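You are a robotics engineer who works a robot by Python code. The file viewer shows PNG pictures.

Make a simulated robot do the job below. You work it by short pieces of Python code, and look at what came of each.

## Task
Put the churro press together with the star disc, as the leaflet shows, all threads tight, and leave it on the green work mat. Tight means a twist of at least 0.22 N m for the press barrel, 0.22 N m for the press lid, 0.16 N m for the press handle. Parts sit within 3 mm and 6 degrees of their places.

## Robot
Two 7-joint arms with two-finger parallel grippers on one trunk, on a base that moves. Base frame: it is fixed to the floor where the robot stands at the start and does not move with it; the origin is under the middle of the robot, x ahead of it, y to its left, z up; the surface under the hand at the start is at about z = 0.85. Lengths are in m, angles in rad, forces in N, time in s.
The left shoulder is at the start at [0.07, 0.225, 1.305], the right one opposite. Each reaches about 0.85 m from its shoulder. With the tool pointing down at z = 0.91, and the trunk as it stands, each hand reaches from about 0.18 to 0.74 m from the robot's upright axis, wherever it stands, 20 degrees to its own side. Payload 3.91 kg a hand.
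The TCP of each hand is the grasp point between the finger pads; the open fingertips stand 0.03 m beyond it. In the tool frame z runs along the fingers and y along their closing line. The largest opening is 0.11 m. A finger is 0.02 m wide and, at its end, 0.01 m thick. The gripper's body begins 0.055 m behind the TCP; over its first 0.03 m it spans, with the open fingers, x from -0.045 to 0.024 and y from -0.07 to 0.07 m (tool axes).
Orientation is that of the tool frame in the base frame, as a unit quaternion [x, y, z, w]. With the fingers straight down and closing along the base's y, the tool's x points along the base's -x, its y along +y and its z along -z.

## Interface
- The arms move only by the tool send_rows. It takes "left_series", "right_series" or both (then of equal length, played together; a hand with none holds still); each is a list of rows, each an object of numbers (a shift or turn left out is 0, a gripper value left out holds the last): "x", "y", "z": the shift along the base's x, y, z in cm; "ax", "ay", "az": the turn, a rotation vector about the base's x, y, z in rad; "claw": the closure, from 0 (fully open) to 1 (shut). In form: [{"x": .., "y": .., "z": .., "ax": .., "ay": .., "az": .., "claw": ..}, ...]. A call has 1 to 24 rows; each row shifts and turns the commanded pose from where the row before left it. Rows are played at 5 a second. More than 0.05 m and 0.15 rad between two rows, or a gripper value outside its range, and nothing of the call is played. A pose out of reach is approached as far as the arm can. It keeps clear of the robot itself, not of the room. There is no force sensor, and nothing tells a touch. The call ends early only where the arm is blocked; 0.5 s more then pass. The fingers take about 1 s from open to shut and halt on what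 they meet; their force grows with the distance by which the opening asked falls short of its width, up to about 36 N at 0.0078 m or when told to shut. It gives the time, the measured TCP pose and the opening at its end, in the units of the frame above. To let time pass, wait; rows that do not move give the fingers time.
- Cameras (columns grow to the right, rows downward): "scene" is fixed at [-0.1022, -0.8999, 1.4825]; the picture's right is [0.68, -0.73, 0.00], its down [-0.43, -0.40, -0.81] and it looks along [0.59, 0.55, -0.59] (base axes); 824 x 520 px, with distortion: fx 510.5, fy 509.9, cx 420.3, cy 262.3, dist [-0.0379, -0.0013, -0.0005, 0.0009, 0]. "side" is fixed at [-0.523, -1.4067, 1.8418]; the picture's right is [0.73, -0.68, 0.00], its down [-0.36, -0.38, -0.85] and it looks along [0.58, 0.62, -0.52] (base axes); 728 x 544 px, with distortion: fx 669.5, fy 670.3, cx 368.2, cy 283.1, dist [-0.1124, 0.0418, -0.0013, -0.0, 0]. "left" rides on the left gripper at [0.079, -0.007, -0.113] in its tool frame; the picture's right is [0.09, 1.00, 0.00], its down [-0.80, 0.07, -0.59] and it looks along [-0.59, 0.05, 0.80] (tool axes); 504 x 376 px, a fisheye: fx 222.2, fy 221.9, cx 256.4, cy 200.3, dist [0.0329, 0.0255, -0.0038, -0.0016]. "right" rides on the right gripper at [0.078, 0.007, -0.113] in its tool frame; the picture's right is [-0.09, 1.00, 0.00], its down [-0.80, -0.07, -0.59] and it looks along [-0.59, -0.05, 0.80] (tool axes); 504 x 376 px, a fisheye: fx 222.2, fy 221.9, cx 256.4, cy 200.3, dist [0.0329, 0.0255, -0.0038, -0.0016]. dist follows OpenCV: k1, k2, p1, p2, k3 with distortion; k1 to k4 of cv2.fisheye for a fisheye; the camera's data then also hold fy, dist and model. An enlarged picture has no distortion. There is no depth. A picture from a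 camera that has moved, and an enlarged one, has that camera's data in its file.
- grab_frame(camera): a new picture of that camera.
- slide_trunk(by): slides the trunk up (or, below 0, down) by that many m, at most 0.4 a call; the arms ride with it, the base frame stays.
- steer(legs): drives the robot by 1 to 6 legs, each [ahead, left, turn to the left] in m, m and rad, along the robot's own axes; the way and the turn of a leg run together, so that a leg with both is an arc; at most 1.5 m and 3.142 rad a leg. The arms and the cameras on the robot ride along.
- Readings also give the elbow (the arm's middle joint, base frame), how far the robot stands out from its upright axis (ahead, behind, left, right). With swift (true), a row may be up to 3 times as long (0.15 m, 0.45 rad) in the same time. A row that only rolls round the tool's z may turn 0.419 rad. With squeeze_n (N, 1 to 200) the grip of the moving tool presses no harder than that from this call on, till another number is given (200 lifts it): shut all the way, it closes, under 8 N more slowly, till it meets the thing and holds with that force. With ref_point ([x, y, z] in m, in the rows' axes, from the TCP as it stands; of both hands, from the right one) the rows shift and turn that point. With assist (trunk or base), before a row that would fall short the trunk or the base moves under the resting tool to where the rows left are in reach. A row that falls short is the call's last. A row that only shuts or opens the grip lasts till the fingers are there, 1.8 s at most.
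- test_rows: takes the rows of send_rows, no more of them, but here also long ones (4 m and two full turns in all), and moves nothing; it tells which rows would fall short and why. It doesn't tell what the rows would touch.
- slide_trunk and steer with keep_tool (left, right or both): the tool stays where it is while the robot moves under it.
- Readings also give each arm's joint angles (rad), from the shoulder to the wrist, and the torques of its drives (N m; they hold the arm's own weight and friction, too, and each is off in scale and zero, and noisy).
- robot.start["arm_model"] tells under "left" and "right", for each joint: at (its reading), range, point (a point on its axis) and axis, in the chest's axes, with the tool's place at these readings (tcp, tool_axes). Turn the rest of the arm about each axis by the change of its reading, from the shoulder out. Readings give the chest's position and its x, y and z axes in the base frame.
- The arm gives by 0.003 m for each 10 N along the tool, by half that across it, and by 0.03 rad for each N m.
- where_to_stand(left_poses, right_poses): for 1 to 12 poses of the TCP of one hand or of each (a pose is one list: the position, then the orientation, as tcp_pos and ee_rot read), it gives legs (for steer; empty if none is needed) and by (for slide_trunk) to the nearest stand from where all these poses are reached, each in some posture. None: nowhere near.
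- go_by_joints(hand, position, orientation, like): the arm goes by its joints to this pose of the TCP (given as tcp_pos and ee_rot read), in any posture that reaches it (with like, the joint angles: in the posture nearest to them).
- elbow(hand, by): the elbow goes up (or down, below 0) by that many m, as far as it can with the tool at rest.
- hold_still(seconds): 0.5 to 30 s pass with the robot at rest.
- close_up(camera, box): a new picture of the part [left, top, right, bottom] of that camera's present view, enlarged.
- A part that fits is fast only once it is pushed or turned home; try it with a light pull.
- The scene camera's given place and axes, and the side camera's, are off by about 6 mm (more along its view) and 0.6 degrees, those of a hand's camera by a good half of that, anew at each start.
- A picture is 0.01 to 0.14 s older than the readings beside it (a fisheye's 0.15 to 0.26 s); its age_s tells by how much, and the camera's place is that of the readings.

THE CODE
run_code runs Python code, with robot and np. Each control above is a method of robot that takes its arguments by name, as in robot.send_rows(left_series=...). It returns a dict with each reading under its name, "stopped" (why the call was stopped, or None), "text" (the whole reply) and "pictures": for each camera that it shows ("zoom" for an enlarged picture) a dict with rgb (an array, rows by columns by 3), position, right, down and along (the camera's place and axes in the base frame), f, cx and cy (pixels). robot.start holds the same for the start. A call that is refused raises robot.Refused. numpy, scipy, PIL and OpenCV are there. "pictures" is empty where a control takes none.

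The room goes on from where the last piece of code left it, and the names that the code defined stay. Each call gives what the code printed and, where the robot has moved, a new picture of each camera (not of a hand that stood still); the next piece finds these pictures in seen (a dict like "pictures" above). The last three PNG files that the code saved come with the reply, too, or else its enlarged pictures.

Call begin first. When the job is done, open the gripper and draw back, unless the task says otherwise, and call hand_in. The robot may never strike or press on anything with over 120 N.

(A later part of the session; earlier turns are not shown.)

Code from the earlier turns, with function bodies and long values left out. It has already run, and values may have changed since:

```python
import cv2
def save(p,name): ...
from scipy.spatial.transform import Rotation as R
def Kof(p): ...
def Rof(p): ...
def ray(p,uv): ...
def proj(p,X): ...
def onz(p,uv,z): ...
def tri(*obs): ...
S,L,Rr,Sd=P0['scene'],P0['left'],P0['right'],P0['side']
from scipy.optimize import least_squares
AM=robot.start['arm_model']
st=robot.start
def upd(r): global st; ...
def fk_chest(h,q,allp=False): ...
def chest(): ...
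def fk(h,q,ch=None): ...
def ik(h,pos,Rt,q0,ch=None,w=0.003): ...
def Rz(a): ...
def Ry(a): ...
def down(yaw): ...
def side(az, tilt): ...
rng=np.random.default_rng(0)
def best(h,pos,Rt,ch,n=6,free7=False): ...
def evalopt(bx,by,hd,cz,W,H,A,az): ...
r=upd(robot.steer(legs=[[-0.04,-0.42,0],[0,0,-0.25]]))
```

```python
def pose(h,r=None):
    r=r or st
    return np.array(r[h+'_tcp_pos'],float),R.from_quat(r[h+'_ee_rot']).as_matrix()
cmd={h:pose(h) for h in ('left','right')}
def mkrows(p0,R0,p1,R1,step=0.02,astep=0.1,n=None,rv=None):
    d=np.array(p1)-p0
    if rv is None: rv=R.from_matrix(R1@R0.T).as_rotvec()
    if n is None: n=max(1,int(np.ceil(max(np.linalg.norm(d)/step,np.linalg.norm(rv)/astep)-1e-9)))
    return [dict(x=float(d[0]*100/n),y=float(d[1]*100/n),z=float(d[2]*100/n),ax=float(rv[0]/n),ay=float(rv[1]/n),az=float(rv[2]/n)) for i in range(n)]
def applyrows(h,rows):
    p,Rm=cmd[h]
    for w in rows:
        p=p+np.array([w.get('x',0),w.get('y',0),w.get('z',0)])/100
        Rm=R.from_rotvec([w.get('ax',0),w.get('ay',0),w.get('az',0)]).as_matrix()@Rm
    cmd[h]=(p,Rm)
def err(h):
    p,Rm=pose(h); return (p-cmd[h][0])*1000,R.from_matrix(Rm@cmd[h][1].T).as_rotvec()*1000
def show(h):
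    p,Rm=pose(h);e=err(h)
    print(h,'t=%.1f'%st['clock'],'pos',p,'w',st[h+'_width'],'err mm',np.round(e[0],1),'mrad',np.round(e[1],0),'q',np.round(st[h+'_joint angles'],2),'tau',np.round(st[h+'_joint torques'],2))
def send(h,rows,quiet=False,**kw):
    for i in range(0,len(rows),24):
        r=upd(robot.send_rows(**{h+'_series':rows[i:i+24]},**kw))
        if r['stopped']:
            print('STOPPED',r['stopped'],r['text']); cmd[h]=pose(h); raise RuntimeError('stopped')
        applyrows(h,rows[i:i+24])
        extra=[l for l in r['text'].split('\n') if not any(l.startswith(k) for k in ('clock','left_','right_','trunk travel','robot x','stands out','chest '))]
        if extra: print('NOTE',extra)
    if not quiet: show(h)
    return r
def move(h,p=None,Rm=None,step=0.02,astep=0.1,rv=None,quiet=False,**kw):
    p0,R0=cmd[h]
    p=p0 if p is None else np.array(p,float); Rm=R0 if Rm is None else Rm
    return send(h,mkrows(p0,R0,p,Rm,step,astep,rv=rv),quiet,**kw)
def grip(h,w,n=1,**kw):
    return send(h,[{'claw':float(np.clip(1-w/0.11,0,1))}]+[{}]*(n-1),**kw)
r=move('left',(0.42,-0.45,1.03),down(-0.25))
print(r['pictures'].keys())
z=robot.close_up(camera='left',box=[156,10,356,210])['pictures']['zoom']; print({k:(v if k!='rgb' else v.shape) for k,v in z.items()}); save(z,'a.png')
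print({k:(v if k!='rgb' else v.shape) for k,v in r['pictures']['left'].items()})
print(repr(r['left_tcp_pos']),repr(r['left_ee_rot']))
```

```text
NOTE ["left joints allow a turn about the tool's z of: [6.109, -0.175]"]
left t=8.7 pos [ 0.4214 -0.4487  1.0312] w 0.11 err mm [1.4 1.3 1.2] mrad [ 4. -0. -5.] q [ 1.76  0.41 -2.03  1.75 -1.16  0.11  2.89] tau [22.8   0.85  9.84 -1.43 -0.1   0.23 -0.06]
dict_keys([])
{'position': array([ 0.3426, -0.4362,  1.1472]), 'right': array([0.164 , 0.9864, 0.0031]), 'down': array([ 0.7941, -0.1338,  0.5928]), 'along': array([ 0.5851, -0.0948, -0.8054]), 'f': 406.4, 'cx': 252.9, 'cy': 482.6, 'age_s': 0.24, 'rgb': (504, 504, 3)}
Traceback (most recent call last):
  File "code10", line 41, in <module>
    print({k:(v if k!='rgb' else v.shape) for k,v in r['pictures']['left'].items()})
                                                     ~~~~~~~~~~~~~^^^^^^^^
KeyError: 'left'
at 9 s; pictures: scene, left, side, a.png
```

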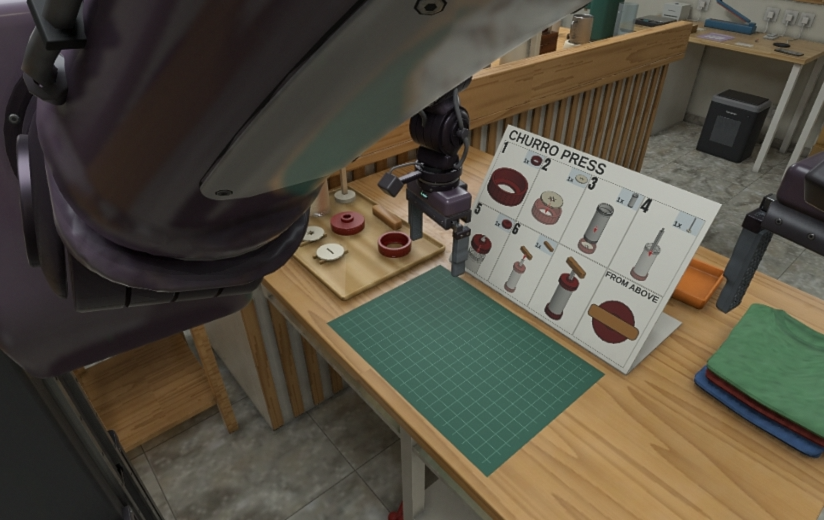

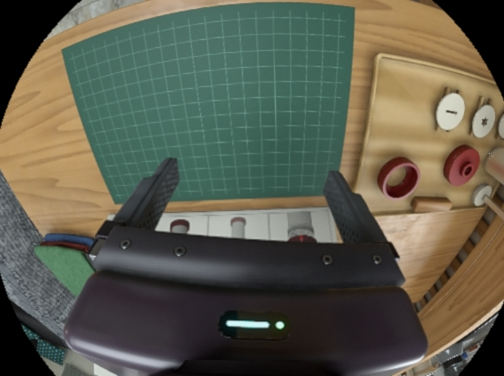

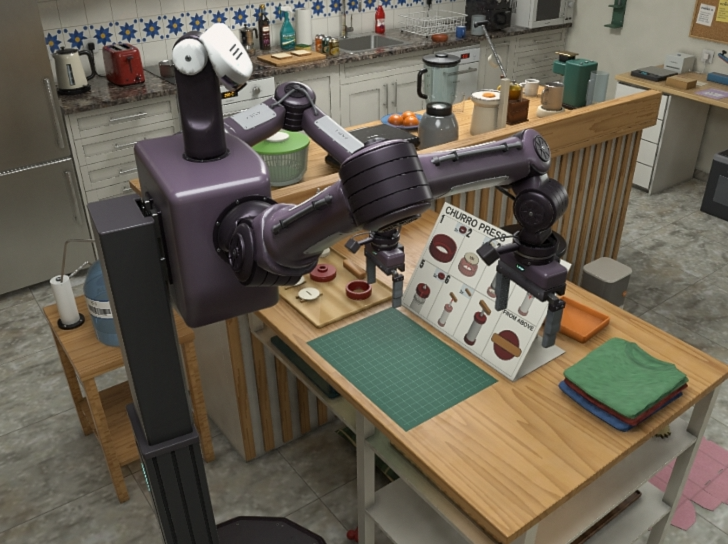

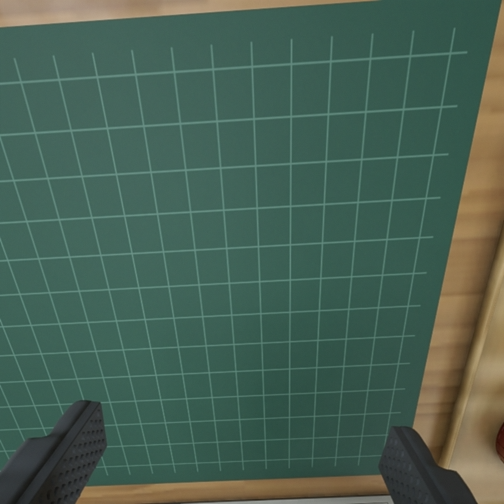

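```python
def send(h,rows,quiet=False,**kw):
    for i in range(0,len(rows),24):
        r=upd(robot.send_rows(**{h+'_series':rows[i:i+24]},**kw))
        if r['stopped']:
            print('STOPPED',r['stopped'],r['text']); cmd[h]=pose(h); raise RuntimeError('stopped')
        applyrows(h,rows[i:i+24])
        extra=[l for l in r['text'].split('\n') if 'joints allow' not in l and not any(l.startswith(k) for k in ('clock','left_','right_','trunk travel','robot x','stands out','chest '))]
        if extra: print('NOTE',extra)
    if not quiet: show(h)
    return r
def zoom(cam,box):
    return robot.close_up(camera=cam,box=[int(round(b)) for b in box])['pictures']['zoom']
def frame(cam):
    r=robot.grab_frame(camera=cam); return r['pictures'][cam]
def yawof(Rm): 
    return np.arctan2(-Rm[0,1],Rm[1,1])
CAL={'left':[],'right':[]}
def calshot(h):
    upd(robot.hold_still(seconds=0.5))
    CAL[h].append(dict(z=zoom(h,[156,30,356,230]),raw=frame(h),pose=pose(h),cmd=cmd[h],q=st[h+'_joint angles']))
calshot('left')
for p,y in [((0.42,-0.45,0.93),-0.25),((0.42,-0.45,0.93),-1.0),((0.42,-0.45,0.93),-1.8),((0.42,-0.45,0.93),-2.6),((0.42,-0.45,0.93),-3.4),((0.42,-0.45,0.93),-4.2),((0.42,-0.45,0.93),-5.0),
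            ((0.42,-0.45,1.02),-5.0),((0.42,-0.45,1.02),-3.4),((0.42,-0.45,1.02),-1.8),((0.42,-0.45,1.02),-0.25),((0.45,-0.38,0.96),-0.25),((0.40,-0.52,0.96),-0.4)]:
    move('left',p,down(y),astep=0.14); calshot('left')
```

```text
left t=10.6 pos [ 0.4211 -0.4481  0.9316] w 0.11 err mm [1.1 1.9 1.6] mrad [ 4.  1. -5.] q [ 1.49  0.37 -2.02  1.56 -1.09 -0.07  2.76] tau [23.37  0.9   9.33  0.49 -0.09  0.09 -0.02]
left t=12.7 pos [ 0.4205 -0.4483  0.9311] w 0.11 err mm [0.5 1.7 1.1] mrad [-0. -0. -2.] q [ 1.56  0.32 -2.15  1.57 -0.99 -0.01  2.07] tau [22.44  0.66  9.3  -0.18 -0.08  0.1  -0.03]
left t=14.8 pos [ 0.4182 -0.4497  0.931 ] w 0.11 err mm [-1.8  0.3  1. ] mrad [ 2.  4. -5.] q [ 1.66  0.27 -2.28  1.6  -0.88  0.06  1.35] tau [23.56  1.16  8.75 -0.44 -0.09  0.1  -0.03]
left t=16.8 pos [ 0.4208 -0.4487  0.9311] w 0.11 err mm [0.8 1.3 1.1] mrad [5. 5. 1.] q [ 1.62  0.28 -2.24  1.58 -0.92  0.04  0.52] tau [23.27  0.92  8.62 -0.19  0.02  0.13 -0.01]
left t=19.8 pos [ 0.4191 -0.4482  0.9309] w 0.11 err mm [-0.9  1.8  0.9] mrad [ 6. -1.  4.] q [ 1.61  0.28 -2.24  1.58 -0.92  0.03 -0.27] tau [24.03  0.43  8.71  0.19 -0.04  0.09 -0.03]
left t=22.0 pos [ 0.4182 -0.4485  0.931 ] w 0.11 err mm [-1.8  1.5  1. ] mrad [ 3.  5. -2.] q [ 1.63  0.27 -2.26  1.58 -0.89  0.05 -1.06] tau [23.33  0.94  8.23 -0.52 -0.14  0.05  0.01]
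left t=24.1 pos [ 0.4194 -0.4468  0.93  ] w 0.11 err mm [-0.6  3.2  0. ] mrad [ 2. -3. -1.] q [ 1.62  0.28 -2.25  1.58 -0.9   0.03 -1.88] tau [22.16 -0.45  8.35 -0.68  0.    0.23 -0.02]
left t=26.0 pos [ 0.4196 -0.4472  1.0197] w 0.11 err mm [-0.4  2.8 -0.3] mrad [ 2. -3.  1.] q [ 1.82  0.37 -2.15  1.76 -1.05  0.13 -1.81] tau [21.64 -0.06  9.37 -1.31 -0.11  0.2  -0.07]
left t=29.2 pos [ 0.4207 -0.4491  1.0202] w 0.11 err mm [0.7 0.9 0.2] mrad [6. 3. 6.] q [ 1.63  0.44 -1.91  1.7  -1.25  0.01 -0.31] tau [22.04 -0.71 10.51 -0.32 -0.07  0.1  -0.05]
left t=32.5 pos [ 0.4181 -0.4497  1.0198] w 0.11 err mm [-1.9  0.3 -0.2] mrad [2. 7. 7.] q [ 1.64  0.44 -1.92  1.71 -1.24  0.02  1.3 ] tau [23.14  1.05 10.53 -0.06 -0.16  0.18 -0.07]
left t=35.8 pos [ 0.4201 -0.4473  1.0212] w 0.11 err mm [0.1 2.7 1.2] mrad [ 0.  2. -1.] q [ 1.61  0.45 -1.87  1.71 -1.29 -0.01  2.83] tau [22.35 -0.86 10.54 -0.38  0.04  0.16 -0.06]
left t=37.7 pos [ 0.4516 -0.3779  0.9606] w 0.11 err mm [1.6 2.1 0.6] mrad [ 0.  2. -5.] q [ 1.51  0.61 -1.95  1.65 -1.16 -0.08  2.6 ] tau [22.54  0.52  9.77  0.91 -0.07  0.08 -0.01]
left t=40.3 pos [ 0.399  -0.5193  0.9623] w 0.11 err mm [-1.   0.7  2.3] mrad [ 0.  2. 10.] q [ 1.46  0.2  -1.9   1.47 -1.21 -0.07  2.71] tau [22.8  -0.11  9.9   0.85  0.1   0.1  -0.03]
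at 41 s; pictures: scene, left, side, 067_zoom.png, 071_zoom.png, 075_zoom.png
```

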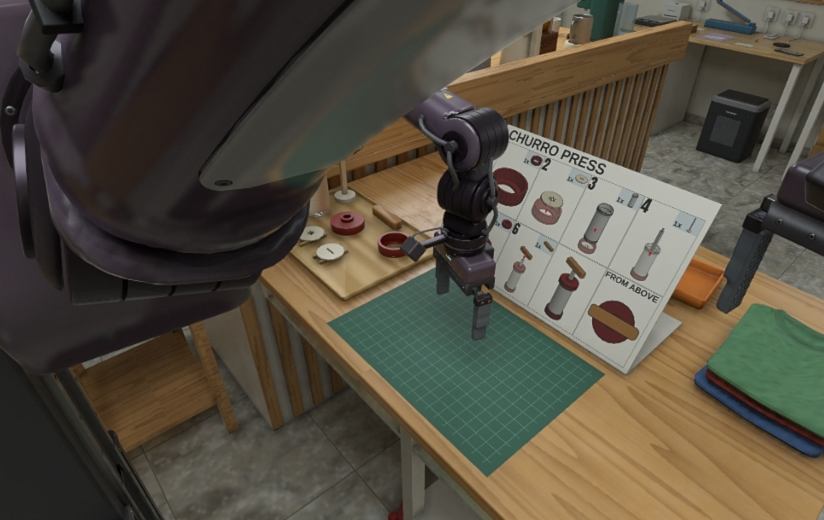

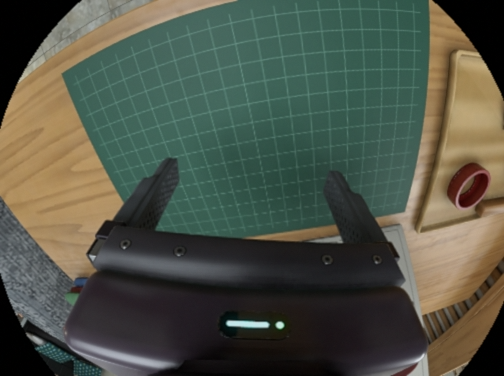

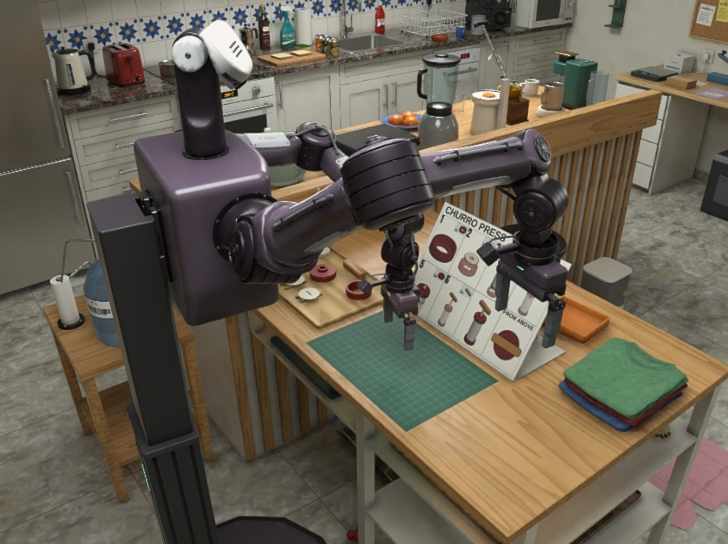

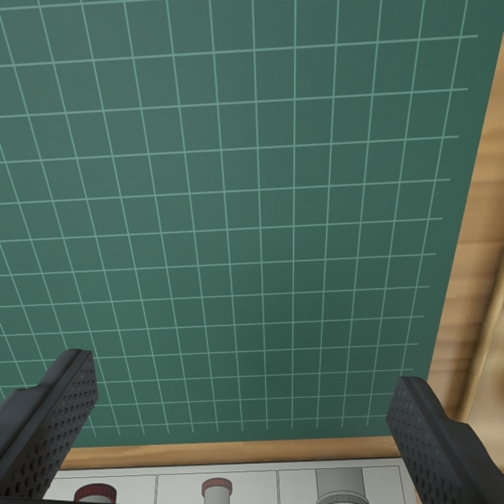

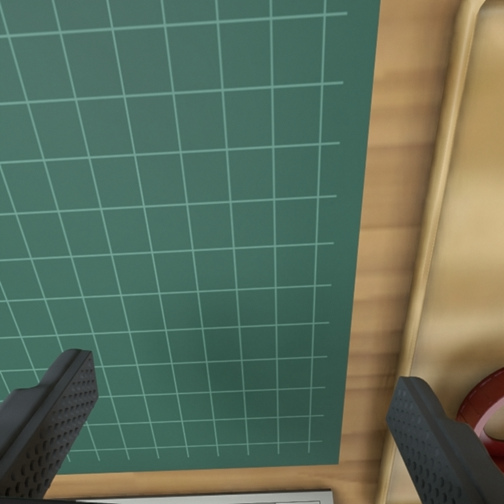

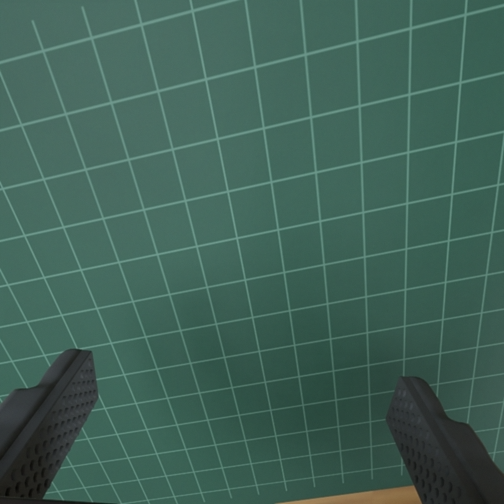

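```python
def ortho(p,c,half,res,z,ang=0):
    n=int(2*half/res); u=(np.arange(n)-(n-1)/2)*res
    U,V=np.meshgrid(u,u)   # picture right = -y, picture down = -x (as seen from the robot)
    ex=np.array([np.cos(ang),np.sin(ang)]);ey=np.array([-np.sin(ang),np.cos(ang)])
    XY=np.array(c)[:2]-V[...,None]*ex-U[...,None]*ey
    X=np.dstack([XY,np.full((n,n),z)]).reshape(-1,3)
    uv=proj(p,X).astype(np.float32).reshape(n,n,2)
    uv[(((X-p['position'])@p['along'])<0.01).reshape(n,n)]=-1
    return cv2.remap(p['rgb'],uv[...,0],uv[...,1],cv2.INTER_CUBIC)
ims=[ortho(CAL['left'][i]['z'],(0.405,-0.5),0.22,0.001,0.846,-0.115) for i in (0,11,9,8)]
save(np.vstack([np.hstack(ims[:2]),np.hstack(ims[2:])]),'a.png')
for c in CAL['left']:
    p,Rm=c['pose']; z=c['z']
    print((z['position']-p)@Rm, R.from_matrix(Rm.T@Rof(z)).as_rotvec(), z['position']-c['raw']['position'],z['f'],z['cx'],z['cy'])
```

```text
[ 0.0794 -0.0071 -0.116 ] [-0.5119 -0.4695  1.4284] [0. 0. 0.] 430.2 253.0 436.1
[ 0.0783 -0.0077 -0.1141] [-0.511  -0.4705  1.4252] [0. 0. 0.] 430.2 253.0 436.1
[ 0.0783 -0.0072 -0.1155] [-0.5151 -0.4683  1.4291] [0. 0. 0.] 430.2 253.0 436.1
[ 0.0787 -0.0072 -0.1141] [-0.5158 -0.4703  1.4288] [0. 0. 0.] 430.2 253.0 436.1
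[ 0.0783 -0.0069 -0.1139] [-0.516  -0.4699  1.4258] [0. 0. 0.] 430.2 253.0 436.1
[ 0.0784 -0.0061 -0.1147] [-0.5124 -0.4727  1.4295] [0. 0. 0.] 430.2 253.0 436.1
[ 0.078  -0.0075 -0.1137] [-0.5161 -0.4745  1.4283] [0. 0. 0.] 430.2 253.0 436.1
[ 0.0786 -0.0062 -0.1156] [-0.5152 -0.4718  1.4289] [0. 0. 0.] 430.2 253.0 436.1
[ 0.0787 -0.0059 -0.1156] [-0.5174 -0.4721  1.429 ] [0. 0. 0.] 430.2 253.0 436.1
[ 0.0773 -0.0081 -0.1136] [-0.5156 -0.4686  1.4301] [0. 0. 0.] 430.2 253.0 436.1
[ 0.0786 -0.007  -0.1145] [-0.5121 -0.4721  1.4255] [0. 0. 0.] 430.2 253.0 436.1
[ 0.0785 -0.007  -0.1141] [-0.5133 -0.4716  1.4252] [0. 0. 0.] 430.2 253.0 436.1
[ 0.0812 -0.0071 -0.1139] [-0.5148 -0.4706  1.4238] [0. 0. 0.] 430.2 253.0 436.1
[ 0.0785 -0.0075 -0.1137] [-0.5113 -0.4713  1.4293] [0. 0. 0.] 430.2 253.0 436.1
at 41 s; pictures: a.png
```

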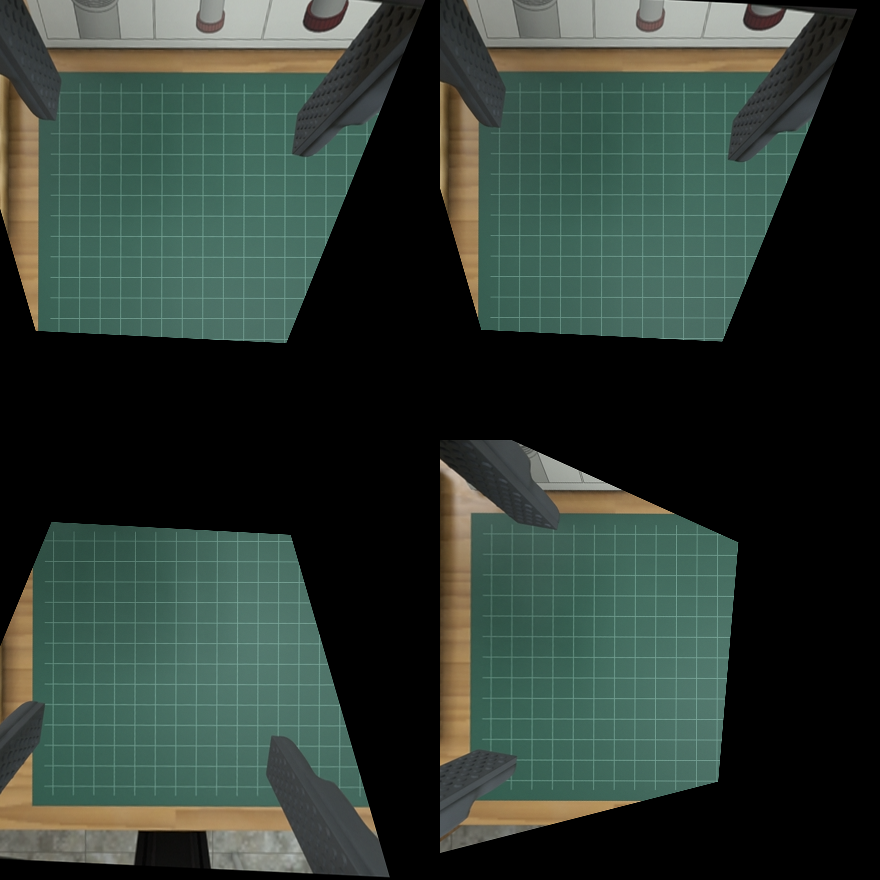

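```python
from scipy.ndimage import map_coordinates, gaussian_filter
ang=-0.115; ex=np.array([np.cos(ang),np.sin(ang),0]); ey=np.array([-np.sin(ang),np.cos(ang),0])
MAT=dict(o=np.array([0.405,-0.5,0.850])+0.126*ex+0.163*ey,R=Rz(ang),s=0.02)
def withpose(p,pos,Rm):
    q=dict(p); q['position']=np.array(pos); q['right'],q['down'],q['along']=Rm[:,0],Rm[:,1],Rm[:,2]; return q
def gridsamples():
    P=[];T=[]
    for i in range(13):
        for j in range(18):
            for t in (0.3,0.5,0.7): P.append((-i,-(j+t),0));T.append((0,1,0))
    for j in range(19):
        for i in range(12):
            for t in (0.3,0.5,0.7): P.append((-(i+t),-j,0));T.append((1,0,0))
    return np.array(P,float),np.array(T,float)
GP,GT=gridsamples()
def gridobs(p,rng_m):
    X=MAT['o']+MAT['s']*GP@MAT['R'].T; N=np.cross([0,0,1.],GT)@MAT['R'].T
    ok=((X-p['position'])@p['along'])>0.03
    im=p['rgb'].astype(float); H,W=im.shape[:2]
    uv=proj(p,X); ok&=(uv[:,0]>3)&(uv[:,0]<W-4)&(uv[:,1]>3)&(uv[:,1]<H-4)
    idx=np.where(ok)[0]
    if len(idx)<5: return idx[:0],np.zeros((0,2))
    s=np.arange(-rng_m,rng_m+1e-9,0.0001)
    Tw=GT@MAT['R'].T
    prof=0;
    g=gaussian_filter(im,(0.7,0.7,0))
    for dt in (-0.0015,0,0.0015):
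        XX=X[idx,None,:]+s[None,:,None]*N[idx,None,:]+dt*Tw[idx,None,:]
        u=proj(p,XX.reshape(-1,3))
        prof=prof+np.stack([map_coordinates(g[...,c],[u[:,1],u[:,0]],order=1,mode='constant') for c in range(3)],-1).reshape(len(idx),len(s),3)/3
    green=(prof[...,1]>prof[...,0]*1.12+2).all(1)
    G=prof[...,1]; out=[];ii=[]
    for k in np.where(green)[0]:
        y=G[k]; base=np.percentile(y,25); m=y.argmax(); h=y[m]-base
        if h<0.08*base or m<4 or m>len(s)-5: continue
        a=m
        while a>0 and y[a]>base+0.5*h: a-=1
        b=m
        while b<len(s)-1 and y[b]>base+0.5*h: b+=1
        if a==0 or b==len(s)-1: continue
        w=np.clip(y[a:b+1]-base-0.5*h,0,None); sc=(w*s[a:b+1]).sum()/w.sum()
        ii.append(idx[k]); out.append(X[idx[k]]+sc*N[idx[k]])
    if len(ii)<2: return idx[:0],np.zeros((0,2))
    return np.array(ii),proj(p,np.array(out))
def gridres(p,idx,uv):
    X=MAT['o']+MAT['s']*GP[idx]@MAT['R'].T; Tw=GT[idx]@MAT['R'].T
    a=proj(p,X); b=proj(p,X+0.001*Tw); t=(b-a); t/=np.linalg.norm(t,axis=1)[:,None]
    d=uv-a; return d[:,0]*t[:,1]-d[:,1]*t[:,0]
def gridpnp(p,ranges=(0.009,0.004,0.0025),verbose=False):
    for rg in ranges:
        idx,uv=gridobs(p,rg)
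        p0=p
        def mk(x): return withpose(p0,p0['position']+x[:3],R.from_rotvec(x[3:]).as_matrix()@Rof(p0))
        s=least_squares(lambda x:np.r_[gridres(mk(x),idx,uv),x[:3]*20,x[3:]*5],np.zeros(6),loss='soft_l1',f_scale=0.3,x_scale=0.001)
        p=mk(s.x)
    e=gridres(p,idx,uv)
    if verbose: print(len(idx),'rms %.2f med %.2f'%(e.std(),np.median(abs(e))),end=' ')
    p['gobs']=(idx,uv)
    return p
for c in CAL['left']:
    c['fit']=gridpnp(c['z'],verbose=True); f=c['fit'];z=c['z']
    print((f['position']-z['position'])*1000,R.from_matrix(Rof(f)@Rof(z).T).as_rotvec()*1000)
```

```text
934 rms 0.04 med 0.02 [ 4.1108  4.9257 -3.6465] [-1.8636 -0.9329  2.1303]
647 rms 0.06 med 0.03 [ 2.7645  4.5367 -3.2914] [ 0.2036 -0.741   1.1283]
633 rms 0.05 med 0.03 [ 6.2641  4.3764 -3.5689] [-1.1928  1.168   0.9417]
642 rms 0.04 med 0.03 [ 8.6763  3.9183 -3.4753] [-1.0304  1.4151  0.5684]
647 rms 0.06 med 0.02 [ 8.5079  1.1394 -3.2412] [0.5397 0.7016 0.213 ]
648 rms 0.05 med 0.03 [ 7.8734 -1.7211 -3.9445] [ 0.8121 -0.0882  2.9059]
618 rms 0.05 med 0.03 [ 3.9993 -2.2161 -3.7452] [-0.3533 -0.4747  0.3945]
653 rms 0.05 med 0.03 [ 3.5412 -1.6685 -4.036 ] [ 0.047  -0.726   1.9993]
861 rms 0.04 med 0.03 [ 3.4057 -0.4875 -3.4702] [-1.8223 -1.1078  3.233 ]
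979 rms 0.04 med 0.03 [ 7.9993 -2.2638 -2.652 ] [1.7887 0.94   2.545 ]
1147 rms 0.04 med 0.03 [ 9.0059  3.5742 -3.09  ] [-0.3987 -0.8035  1.5057]
909 rms 0.04 med 0.03 [ 3.095   3.9703 -3.2306] [ 1.0733 -1.7498  2.11  ]
474 rms 0.04 med 0.02 [ 5.3642  3.82   -2.457 ] [ 0.3983 -0.6992 -0.8527]
840 rms 0.05 med 0.03 [ 4.2933  5.5574 -2.8523] [-1.0465 -0.791   1.994 ]
at 41 s; pictures: none, as the robot has not moved
```

```python
def inmat(f): # camera pose in grid units
    return (f['position']-MAT['o'])@MAT['R']/MAT['s'], MAT['R'].T@Rof(f)
for c in CAL['left']: c['m']=inmat(c['fit'])
NOM={}
def nominal(h):
    t=np.mean([(c['z']['position']-c['pose'][0])@c['pose'][1] for c in CAL[h]],0)
    Rn=R.from_matrix([c['pose'][1].T@Rof(c['z']) for c in CAL[h]]).mean().as_matrix()
    NOM[h]=(t,Rn); return t,Rn
print(nominal('left'))
def toolread(h,p):
    t,Rn=NOM[h]; Rt=Rof(p)@Rn.T; return p['position']-Rt@t,Rt
def he_res(x,free_s=True):
    o=x[:3];Rm=R.from_rotvec(x[3:6]).as_matrix();s=x[6] if free_s else 0.02;t=x[7:10];Rc=R.from_rotvec(x[10:13]).as_matrix()
    out=[]
    for c in CAL['left']:
        pc=o+s*Rm@c['m'][0]; Rw=Rm@c['m'][1]
        Rt=Rw@Rc.T; pt=pc-Rt@t
        for (p,Rp) in (c['pose'],toolread('left',c['z'])):
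            out.append(np.r_[(pt-p)/0.0005,R.from_matrix(Rt@Rp.T).as_rotvec()/0.0015])
    return np.array(out)
x0=np.r_[MAT['o'],0,0,ang,0.02,NOM['left'][0],R.from_matrix(NOM['left'][1]).as_rotvec()]
for fs in (True,False):
    s=least_squares(lambda x:np.r_[he_res(x,fs).ravel(),(x[6]-0.02)*100],x0,x_scale=0.001); 
    print(s.x,s.x[6]*1000); print('sd',np.sqrt(np.diag(np.linalg.inv(s.jac.T@s.jac)))*1000); print(he_res(s.x,fs).std(0))
print(np.round(he_res(s.x,False)*[.5,.5,.5,1.5,1.5,1.5],1))
HE=s.x.copy()
```

```text
(array([ 0.0786, -0.007 , -0.1145]), array([[ 0.0886, -0.8008, -0.5924],
       [ 0.9961,  0.0715,  0.0524],
       [ 0.0004, -0.5947,  0.8039]]))
[ 0.5426 -0.3537  0.8741  0.     -0.0001 -0.1109  0.0199  0.0811 -0.005  -0.1346 -0.5151 -0.47    1.422 ] 19.945841704066545
sd [ 0.4008  0.4786 45.3567  0.2854  0.2864  3.3436  0.0378  0.1917  0.3041 45.2748  0.6603  1.0994  3.2157]
[1.2651 1.1044 1.0027 0.7881 0.6301 0.8625]
[ 0.5429 -0.3534  0.8615  0.     -0.0001 -0.111   0.02    0.0813 -0.005  -0.1226 -0.5151 -0.47    1.4221] 20.0
sd [ 0.3302  0.435  44.493   0.2854  0.2864  3.335  10.      0.1094  0.3035 44.4934  0.659   1.0968  3.2075]
[1.2521 1.0796 1.0796 0.788  0.6301 0.8625]
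[[-0.4  0.6  1.  -1.   1.9  0.2]
 [ 0.6  0.5 -0.3 -1.2 -0.6  0.6]
 [-0.9 -0.5 -0.5 -1.1  2.1  1.8]
 [-0.8  0.3  0.   0.9 -0.4 -0.4]
 [ 0.2 -0.7  0.6  2.  -0.5 -1.1]
 [-0.  -0.6 -0.3 -0.4  0.9 -0.5]
 [ 0.1  0.4 -0.4 -1.5 -1.  -1.7]
 [ 0.   0.4 -0.1 -0.6  0.7 -0.9]
 [-0.7  0.  -0.5 -1.  -0.3  1. ]
 [-0.7  0.5  0.1  0.4 -0.1 -1.3]
 [-0.  -0.7 -0.5  1.7 -1.1 -1. ]
 [ 0.4 -0.2 -0.6  0.2 -0.6  1.4]
 [-0.7  1.1 -1.   2.1  1.  -2.6]
 [-0.7 -0.2 -0.5 -1.  -0.4 -1.1]
 [ 0.3 -0.8  0.5  0.9  0.2 -0.8]
 [ 1.  -1.2 -0.7 -0.3 -0.2  0.5]
 [-0.3  0.4  1.1  0.9  0.6  0.4]
 [ 0.8 -0.2 -0.3 -2.1 -0.6  1.7]
 [-0.6  0.5 -0.1 -1.9  0.3 -0.4]
 [ 0.3 -0.6  0.8  1.2  0.5  1.1]
 [ 0.5  0.2  0.2  0.9  1.   1.5]
 [ 0.7  0.1  0.2  0.  -1.5  0. ]
 [-0.1 -0.2 -0.2  0.1 -1.2  2.6]
 [-0.3 -0.1  0.2  1.7 -1.5  0.6]
 [-0.9  0.3  0.3  0.4 -0.8  1.4]
 [ 1.5 -0.5  0.9  1.  -0.4 -2.3]
 [ 0.3  0.2 -0.4 -1.2  1.6 -1.4]
 [ 0.6  0.8  0.5 -0.4 -0.6  0.5]]
at 41 s; pictures: none, as the robot has not moved
```

```python
def Rx(a): return R.from_rotvec([a,0,0]).as_matrix()
for p,Rt in [((0.42,-0.47,0.97),Rx(-0.6)@down(-0.4)),((0.42,-0.47,0.97),Ry(-0.45)@down(-0.4)),((0.40,-0.42,0.97),Ry(-0.45)@down(-3.0)),((0.42,-0.47,0.97),Rx(-0.6)@down(-3.0)),((0.42,-0.45,0.97),Rx(-0.5)@down(-1.6)),((0.42,-0.45,0.97),down(-0.4))]:
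    move('left',p,Rt,astep=0.12); calshot('left')
```

```text
left t=42.3 pos [ 0.4214 -0.4686  0.972 ] w 0.11 err mm [1.4 1.4 2. ] mrad [-1.  2.  3.] q [ 1.33  0.82 -1.86  1.81 -0.59 -0.02  2.3 ] tau [19.06  0.86 10.33  2.37  1.13  0.25 -0.01]
left t=44.8 pos [ 0.4201 -0.466   0.9698] w 0.11 err mm [ 0.1  4.  -0.2] mrad [-4. -2.  5.] q [ 1.47  0.34 -1.94  1.8  -1.26 -0.64  2.9 ] tau [21.25 -0.67  9.86  1.33 -0.31 -0.2  -0.01]
left t=50.1 pos [ 0.4001 -0.4169  0.9719] w 0.11 err mm [0.1 3.1 1.9] mrad [-1.  3. -0.] q [ 1.7   0.35 -2.24  2.   -1.08 -0.56  0.44] tau [20.26  0.48  7.84  0.77 -0.2  -0.24 -0.06]
left t=52.5 pos [ 0.4191 -0.4671  0.9705] w 0.11 err mm [-0.9  2.9  0.5] mrad [ 2. -1.  3.] q [ 1.52  0.76 -2.11  1.82 -0.44  0.01 -0.2 ] tau [19.67  0.88 10.37  1.35  1.48  0.29 -0.07]
left t=55.7 pos [ 0.4201 -0.4475  0.971 ] w 0.11 err mm [0.1 2.5 1. ] mrad [6. 5. 2.] q [ 1.37  0.83 -1.85  1.83 -0.72 -0.06  1.13] tau [20.25  0.42 10.66  1.91  1.01  0.3  -0.08]
left t=58.8 pos [ 0.4199 -0.4463  0.9707] w 0.11 err mm [-0.1  3.7  0.7] mrad [-5.  7.  1.] q [ 1.39  0.46 -1.75  1.61 -1.31 -0.17  2.56] tau [22.02  0.83 10.47  1.61  0.02  0.2  -0.04]
at 59 s; pictures: scene, left, side, 092_zoom.png, 096_zoom.png, 100_zoom.png
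```

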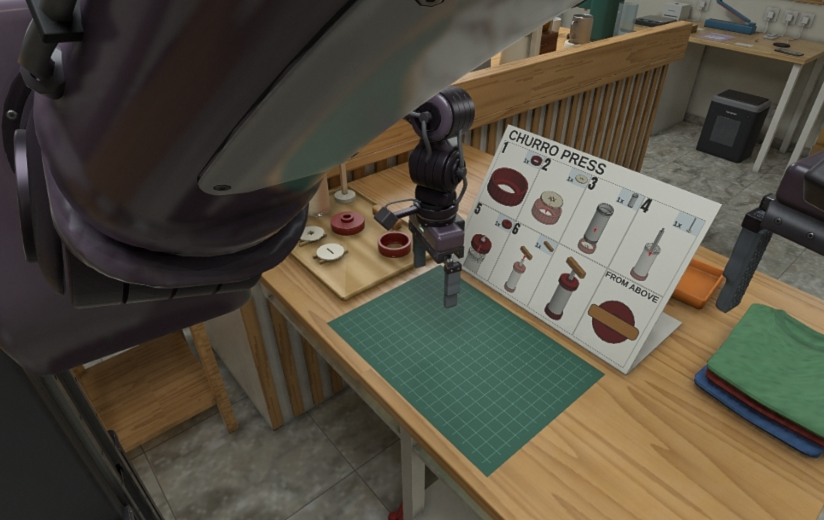

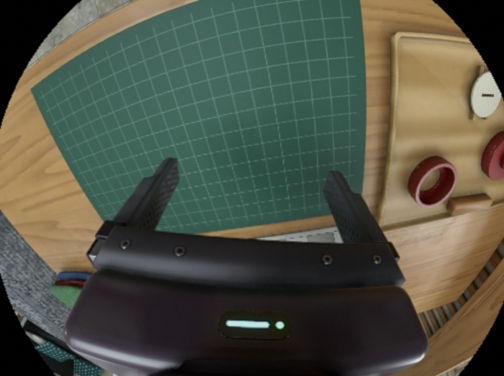

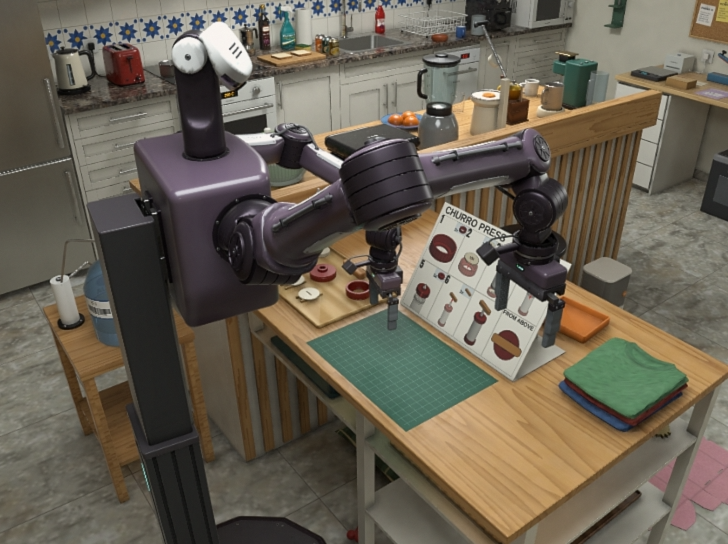

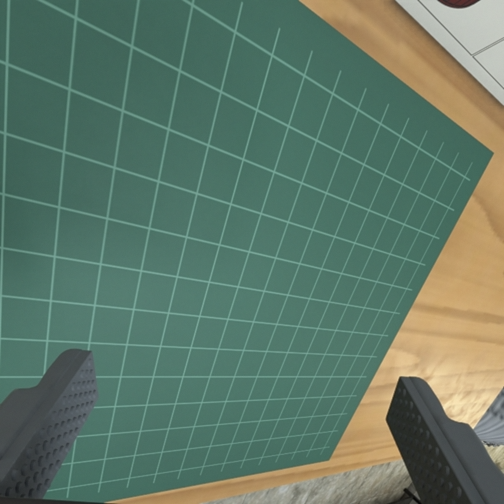

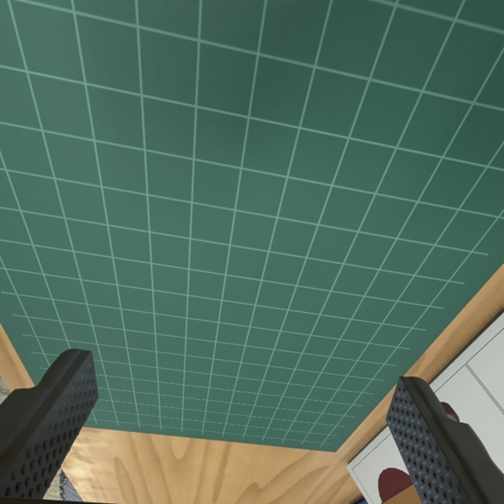

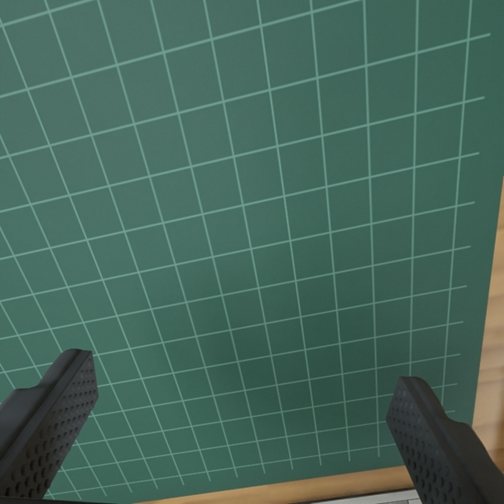

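```python
MOUNT={}
def corr(h,p):
    pt,Rt=toolread(h,p); t,Rc=MOUNT[h]; return withpose(p,pt+Rt@t,Rt@Rc)
MOUNT['left']=(np.array([0.0813,-0.005,-0.1145]),R.from_rotvec(HE[10:13]).as_matrix())
MAT=dict(o=np.array([0.5429,-0.3534,0.8534]),R=Rz(-0.111),s=0.02)
for c in CAL['left']:
    c['fit']=gridpnp(corr('left',c['z']),(0.006,0.0025),verbose=True); c['m']=inmat(c['fit'])
nominal('left')
x0=np.r_[MAT['o'],0,0,-0.111,0.02,MOUNT['left'][0],HE[10:13]]
s=least_squares(lambda x:np.r_[he_res(x,False).ravel(),(x[6]-0.02)*100],x0,x_scale=0.001); 
print();print(s.x); print('sd',np.sqrt(np.diag(np.linalg.inv(s.jac.T@s.jac)))*1000); print(he_res(s.x,False).std(0))
HE=s.x.copy()
MOUNT['left']=(HE[7:10],R.from_rotvec(HE[10:13]).as_matrix())
MAT=dict(o=HE[:3].copy(),R=Rz(HE[5]),s=0.02)
def toolof(h,p):
    t,Rc=MOUNT[h]; Rt=Rof(p)@Rc.T; return p['position']-Rt@t,Rt
for c in CAL['left']:
    f=withpose(c['z'],MAT['o']+0.02*MAT['R']@c['m'][0],MAT['R']@c['m'][1]); pt,Rt=toolof('left',f)
    print(np.round((pt-c['cmd'][0])*1000,1),np.round(R.from_matrix(Rt@c['cmd'][1].T).as_rotvec()*1000,1))
```

```text
934 rms 0.04 med 0.02 647 rms 0.06 med 0.03 633 rms 0.05 med 0.03 642 rms 0.04 med 0.03 647 rms 0.06 med 0.02 648 rms 0.05 med 0.03 618 rms 0.05 med 0.03 653 rms 0.05 med 0.03 861 rms 0.04 med 0.02 979 rms 0.04 med 0.03 1147 rms 0.04 med 0.03 909 rms 0.04 med 0.03 474 rms 0.04 med 0.02 840 rms 0.05 med 0.03 907 rms 0.05 med 0.03 623 rms 0.04 med 0.02 654 rms 0.03 med 0.02 905 rms 0.03 med 0.02 877 rms 0.03 med 0.02 786 rms 0.05 med 0.03 
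[ 0.5431 -0.3537  0.8508  0.0001 -0.0002 -0.1135  0.02    0.0812 -0.0049 -0.1118 -0.5147 -0.4707  1.4244]
sd [ 0.1308  0.1446  0.3313  0.2453  0.2526  0.9381 10.      0.0864  0.1144  0.3309  0.3117  0.4121  0.9007]
[1.2931 1.1381 1.1941 0.7602 0.7103 0.8265]
[1.  1.9 2.4] [ 2.8  1.5 -2.5]
[0.4 2.1 1.7] [ 2.8  1.7 -3. ]
[-0.8  1.8  0.8] [2.9 1.4 0. ]
[-1.3  0.9  1.2] [ 0.4  3.3 -0.7]
[0.1 1.3 1. ] [4.3 3.4 2.1]
[-1.5  1.7  1.1] [ 5.7 -1.5  2.6]
[-2.1  1.6  1.2] [ 3.2  2.7 -0.4]
[-0.7  2.2  0.6] [ 3.3 -3.   0.1]
[-0.9  3.1  0.5] [ 3.3 -2.6  1.4]
[-0.4  1.4  0.6] [6.6 3.4 3.2]
[-1.2  0.9  0.5] [2.8 5.2 5.3]
[-0.4  1.5  1.5] [ 2.2  0.7 -2.1]
[0.6 2.  1.5] [ 2.5  1.  -3.3]
[-1.   0.6  2. ] [-0.9  3.7  8.1]
[0.3 1.8 2.1] [-0.7  2.4  1.6]
[0.2 2.4 1. ] [-2.1 -2.3  3.4]
[-0.7  3.3  1.4] [3.2 1.2 0.4]
[-0.3  2.   0.6] [ 1.8 -0.3  4.3]
[-0.3  2.7  0.9] [5.5 3.3 0.6]
[-0.2  3.7  0.4] [-5.1  6.4 -0. ]
at 59 s; pictures: none, as the robot has not moved
```

```python
for c in CAL['left'][:4]:
    f=gridpnp(corr('left',c['raw']),(0.005,0.003),verbose=True); g=withpose(c['z'],MAT['o']+0.02*MAT['R']@c['m'][0],MAT['R']@c['m'][1])
    print((f['position']-g['position'])*1000,R.from_matrix(Rof(f)@Rof(g).T).as_rotvec()*1000)
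cmd['left']=(cmd['left'][0]+[-0.0004,0.0019,0.0011],R.from_rotvec([0.0025,0.0015,0.001]).as_matrix()@cmd['left'][1])
CUR={}
def locate(h,box=None,grid=True,verbose=True):
    """true camera pose now: grid fit if the mat shows, else readings"""
    upd(robot.hold_still(seconds=0.5))
    raw=corr(h,frame(h))
    p2,R2=pose(h); t,Rc=MOUNT[h]
    pos=(raw['position']+p2+R2@t)/2; Rm=R.from_matrix([Rof(raw),R2@Rc]).mean().as_matrix()
    raw=withpose(raw,pos,Rm); f=raw; n=0
    if grid:
        idx,uv=gridobs(raw,0.004); 
        if len(idx)>40:
            if box is None:
                lo=np.percentile(uv,8,0);hi=np.percentile(uv,92,0); cc=(lo+hi)/2; w=min(max((hi-lo).max(),100),200)/2
                cc=np.clip(cc,[w+20,w],[484-w,376-w]); box=[cc[0]-w,cc[1]-w,cc[0]+w,cc[1]+w]
            z=withpose(zoom(h,box),pos,Rm); f=gridpnp(z,(0.005,0.0025)); n=len(f['gobs'][0])
            if n<60: f=raw; n=0
    raw=withpose(raw,f['position'],Rof(f))
    pt,Rt=toolof(h,raw); CUR[h]=dict(raw=raw,p=pt,R=Rt)
    if verbose: print(h,'grid n',n,'tool',pt,'vs cmd mm',np.round((pt-cmd[h][0])*1000,1),'mrad',np.round(R.from_matrix(Rt@cmd[h][1].T).as_rotvec()*1000,1),'vs read',np.round((f['position']-pos)*1000,1))
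    return CUR[h]
def look(h,X,half=42):
    raw=CUR[h]['raw']; u=proj(raw,X); u=np.clip(u,[half,half],[504-half,376-half])
    return withpose(zoom(h,[u[0]-half,u[1]-half,u[0]+half,u[1]+half]),raw['position'],Rof(raw))
move('left',(0.52,-0.24,0.99),down(-0.25))
locate('left')
V={}
V['ring1']=look('left',(0.537,-0.233,0.865),48); V['lid1']=look('left',(0.53,-0.088,0.87)); V['star1']=look('left',(0.442,-0.062,0.865)); V['handle1']=look('left',(0.60,-0.14,0.865))
def mosaic(L,name='a.png',cols=2):
    L=[(p['rgb'] if isinstance(p,dict) else p) for p in L]
    while len(L)%cols: L.append(np.zeros_like(L[0]))
    save(np.vstack([np.hstack(L[i:i+cols]) for i in range(0,len(L),cols)]),name)
mosaic([V[k] for k in ('ring1','lid1','star1','handle1')])
```

```text
299 rms 0.14 med 0.09 [-0.0324  0.5444  0.4163] [-0.4999 -1.6363  0.5591]
846 rms 0.14 med 0.08 [0.1866 0.4721 0.2015] [-0.7079 -0.672   0.1302]
647 rms 0.10 med 0.07 [0.5011 0.0879 0.2363] [-0.5169  0.131   0.3856]
637 rms 0.13 med 0.08 [ 0.5572 -0.1045  0.1299] [-1.1513  1.1278  0.3409]
left t=62.7 pos [ 0.5204 -0.2382  0.9886] w 0.11 err mm [ 0.4  1.8 -1.4] mrad [-5.  5. -3.] q [ 1.45  0.93 -1.77  1.51 -1.27 -0.05  2.15] tau [20.57  0.9  10.07  0.51  0.03  0.11 -0.01]
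left grid n 938 tool [ 0.5204 -0.2382  0.9879] vs cmd mm [ 0.4  1.8 -2.1] mrad [-3.3  5.3 -3.5] vs read [-0.3  0.1 -0.4]
at 63 s; pictures: scene, left, side, a.png
```

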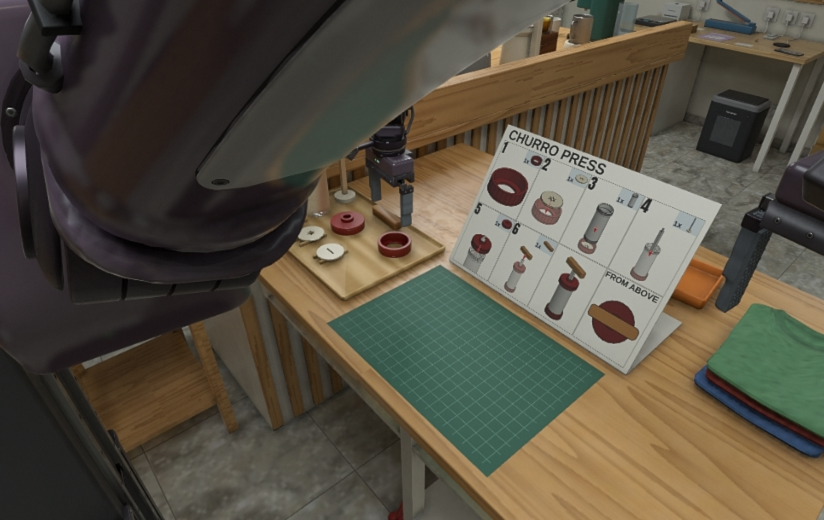

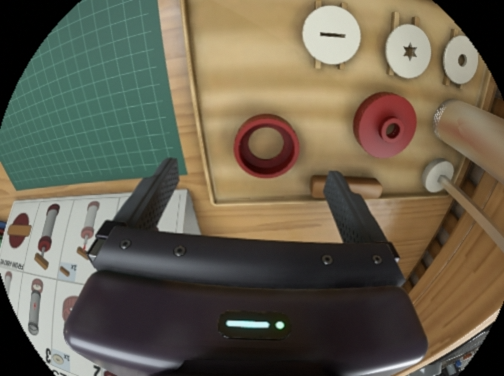

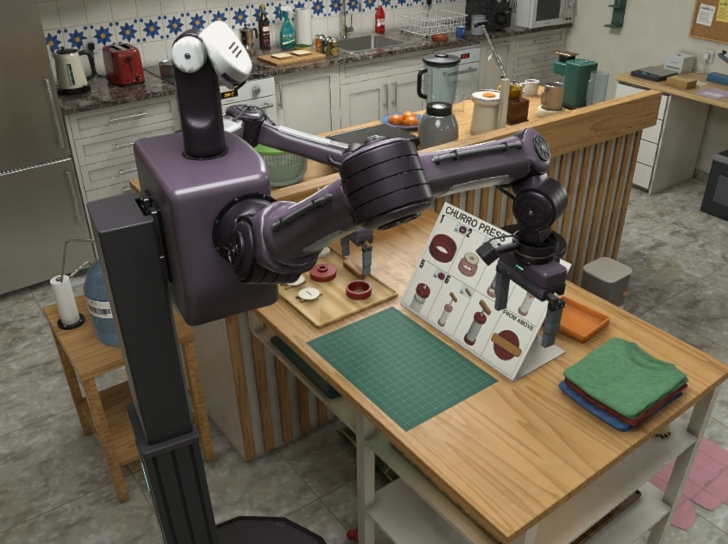

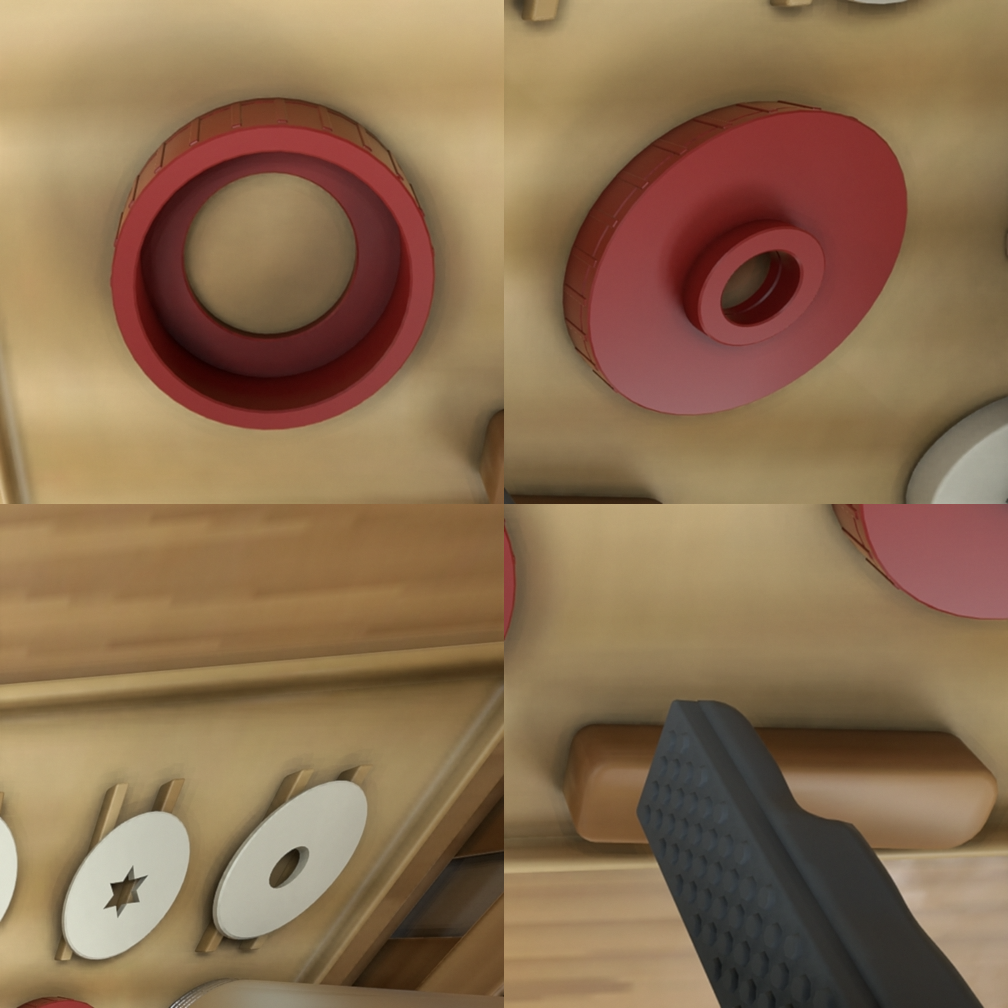

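```python
move('left',(0.50,-0.15,1.02),down(-0.25)); locate('left')
V['ring2']=look('left',(0.537,-0.233,0.865)); V['lid2']=look('left',(0.53,-0.088,0.87)); V['star2']=look('left',(0.442,-0.062,0.865)); V['handle2']=look('left',(0.60,-0.14,0.865))
V['btop2']=look('left',(0.53,0.02,1.0),50);V['bbot2']=look('left',(0.53,0.02,0.87));V['pl2']=look('left',(0.6,0,0.87)); V['raw2']=CUR['left']['raw']
mosaic([V[k] for k in ('ring2','lid2','star2','handle2','btop2','bbot2')],cols=3)
move('left',(0.50,-0.17,1.06),down(-2.4),astep=0.14)
move('left',(0.52,-0.17,1.06),down(-4.7),astep=0.14); locate('left')
for k,X in dict(ring3=(0.537,-0.233,0.865),lid3=(0.53,-0.088,0.87),star3=(0.442,-0.062,0.865),handle3=(0.60,-0.14,0.865),btop3=(0.53,0.02,1.0),bbot3=(0.53,0.02,0.87),pl3=(0.6,0,0.87),tip3=(0.6,0,1.07)).items(): V[k]=look('left',X)
V['raw3']=CUR['left']['raw']
mosaic([V[k] for k in ('ring3','lid3','star3','handle3','btop3','pl3')],'b.png',cols=3)
```

```text
left t=64.7 pos [ 0.5001 -0.149   1.0197] w 0.11 err mm [ 0.1  1.  -0.3] mrad [-6.  3. -3.] q [ 1.5   1.2  -1.74  1.63 -1.33 -0.04  2.  ] tau [16.7   0.6  10.2   0.22 -0.12  0.22  0.01]
left grid n 776 tool [ 0.499  -0.148   1.0193] vs cmd mm [-1.   2.  -0.7] mrad [-3.4  5.7 -3.8] vs read [ 0.8 -0.1  0.8]
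left t=68.8 pos [ 0.5    -0.1697  1.0595] w 0.11 err mm [ 0.   0.3 -0.5] mrad [-1.  8. -3.] q [ 1.8   1.15 -2.    1.7  -1.35  0.07 -0.04] tau [18.21 -4.38 10.81 -0.77 -0.07  0.22 -0.07]
left t=72.7 pos [ 0.5214 -0.1715  1.0588] w 0.11 err mm [ 1.4 -1.5 -1.2] mrad [ 1. -4. -7.] q [ 1.9   1.06 -2.17  1.63 -1.25  0.13 -2.34] tau [19.88 -4.42 10.28 -0.69  0.13  0.1  -0.03]
left grid n 0 tool [ 0.5218 -0.1717  1.0585] vs cmd mm [ 1.8 -1.7 -1.5] mrad [ 0.8 -5.5 -1.6] vs read [0. 0. 0.]
at 73 s; pictures: scene, left, side, a.png, b.png
```

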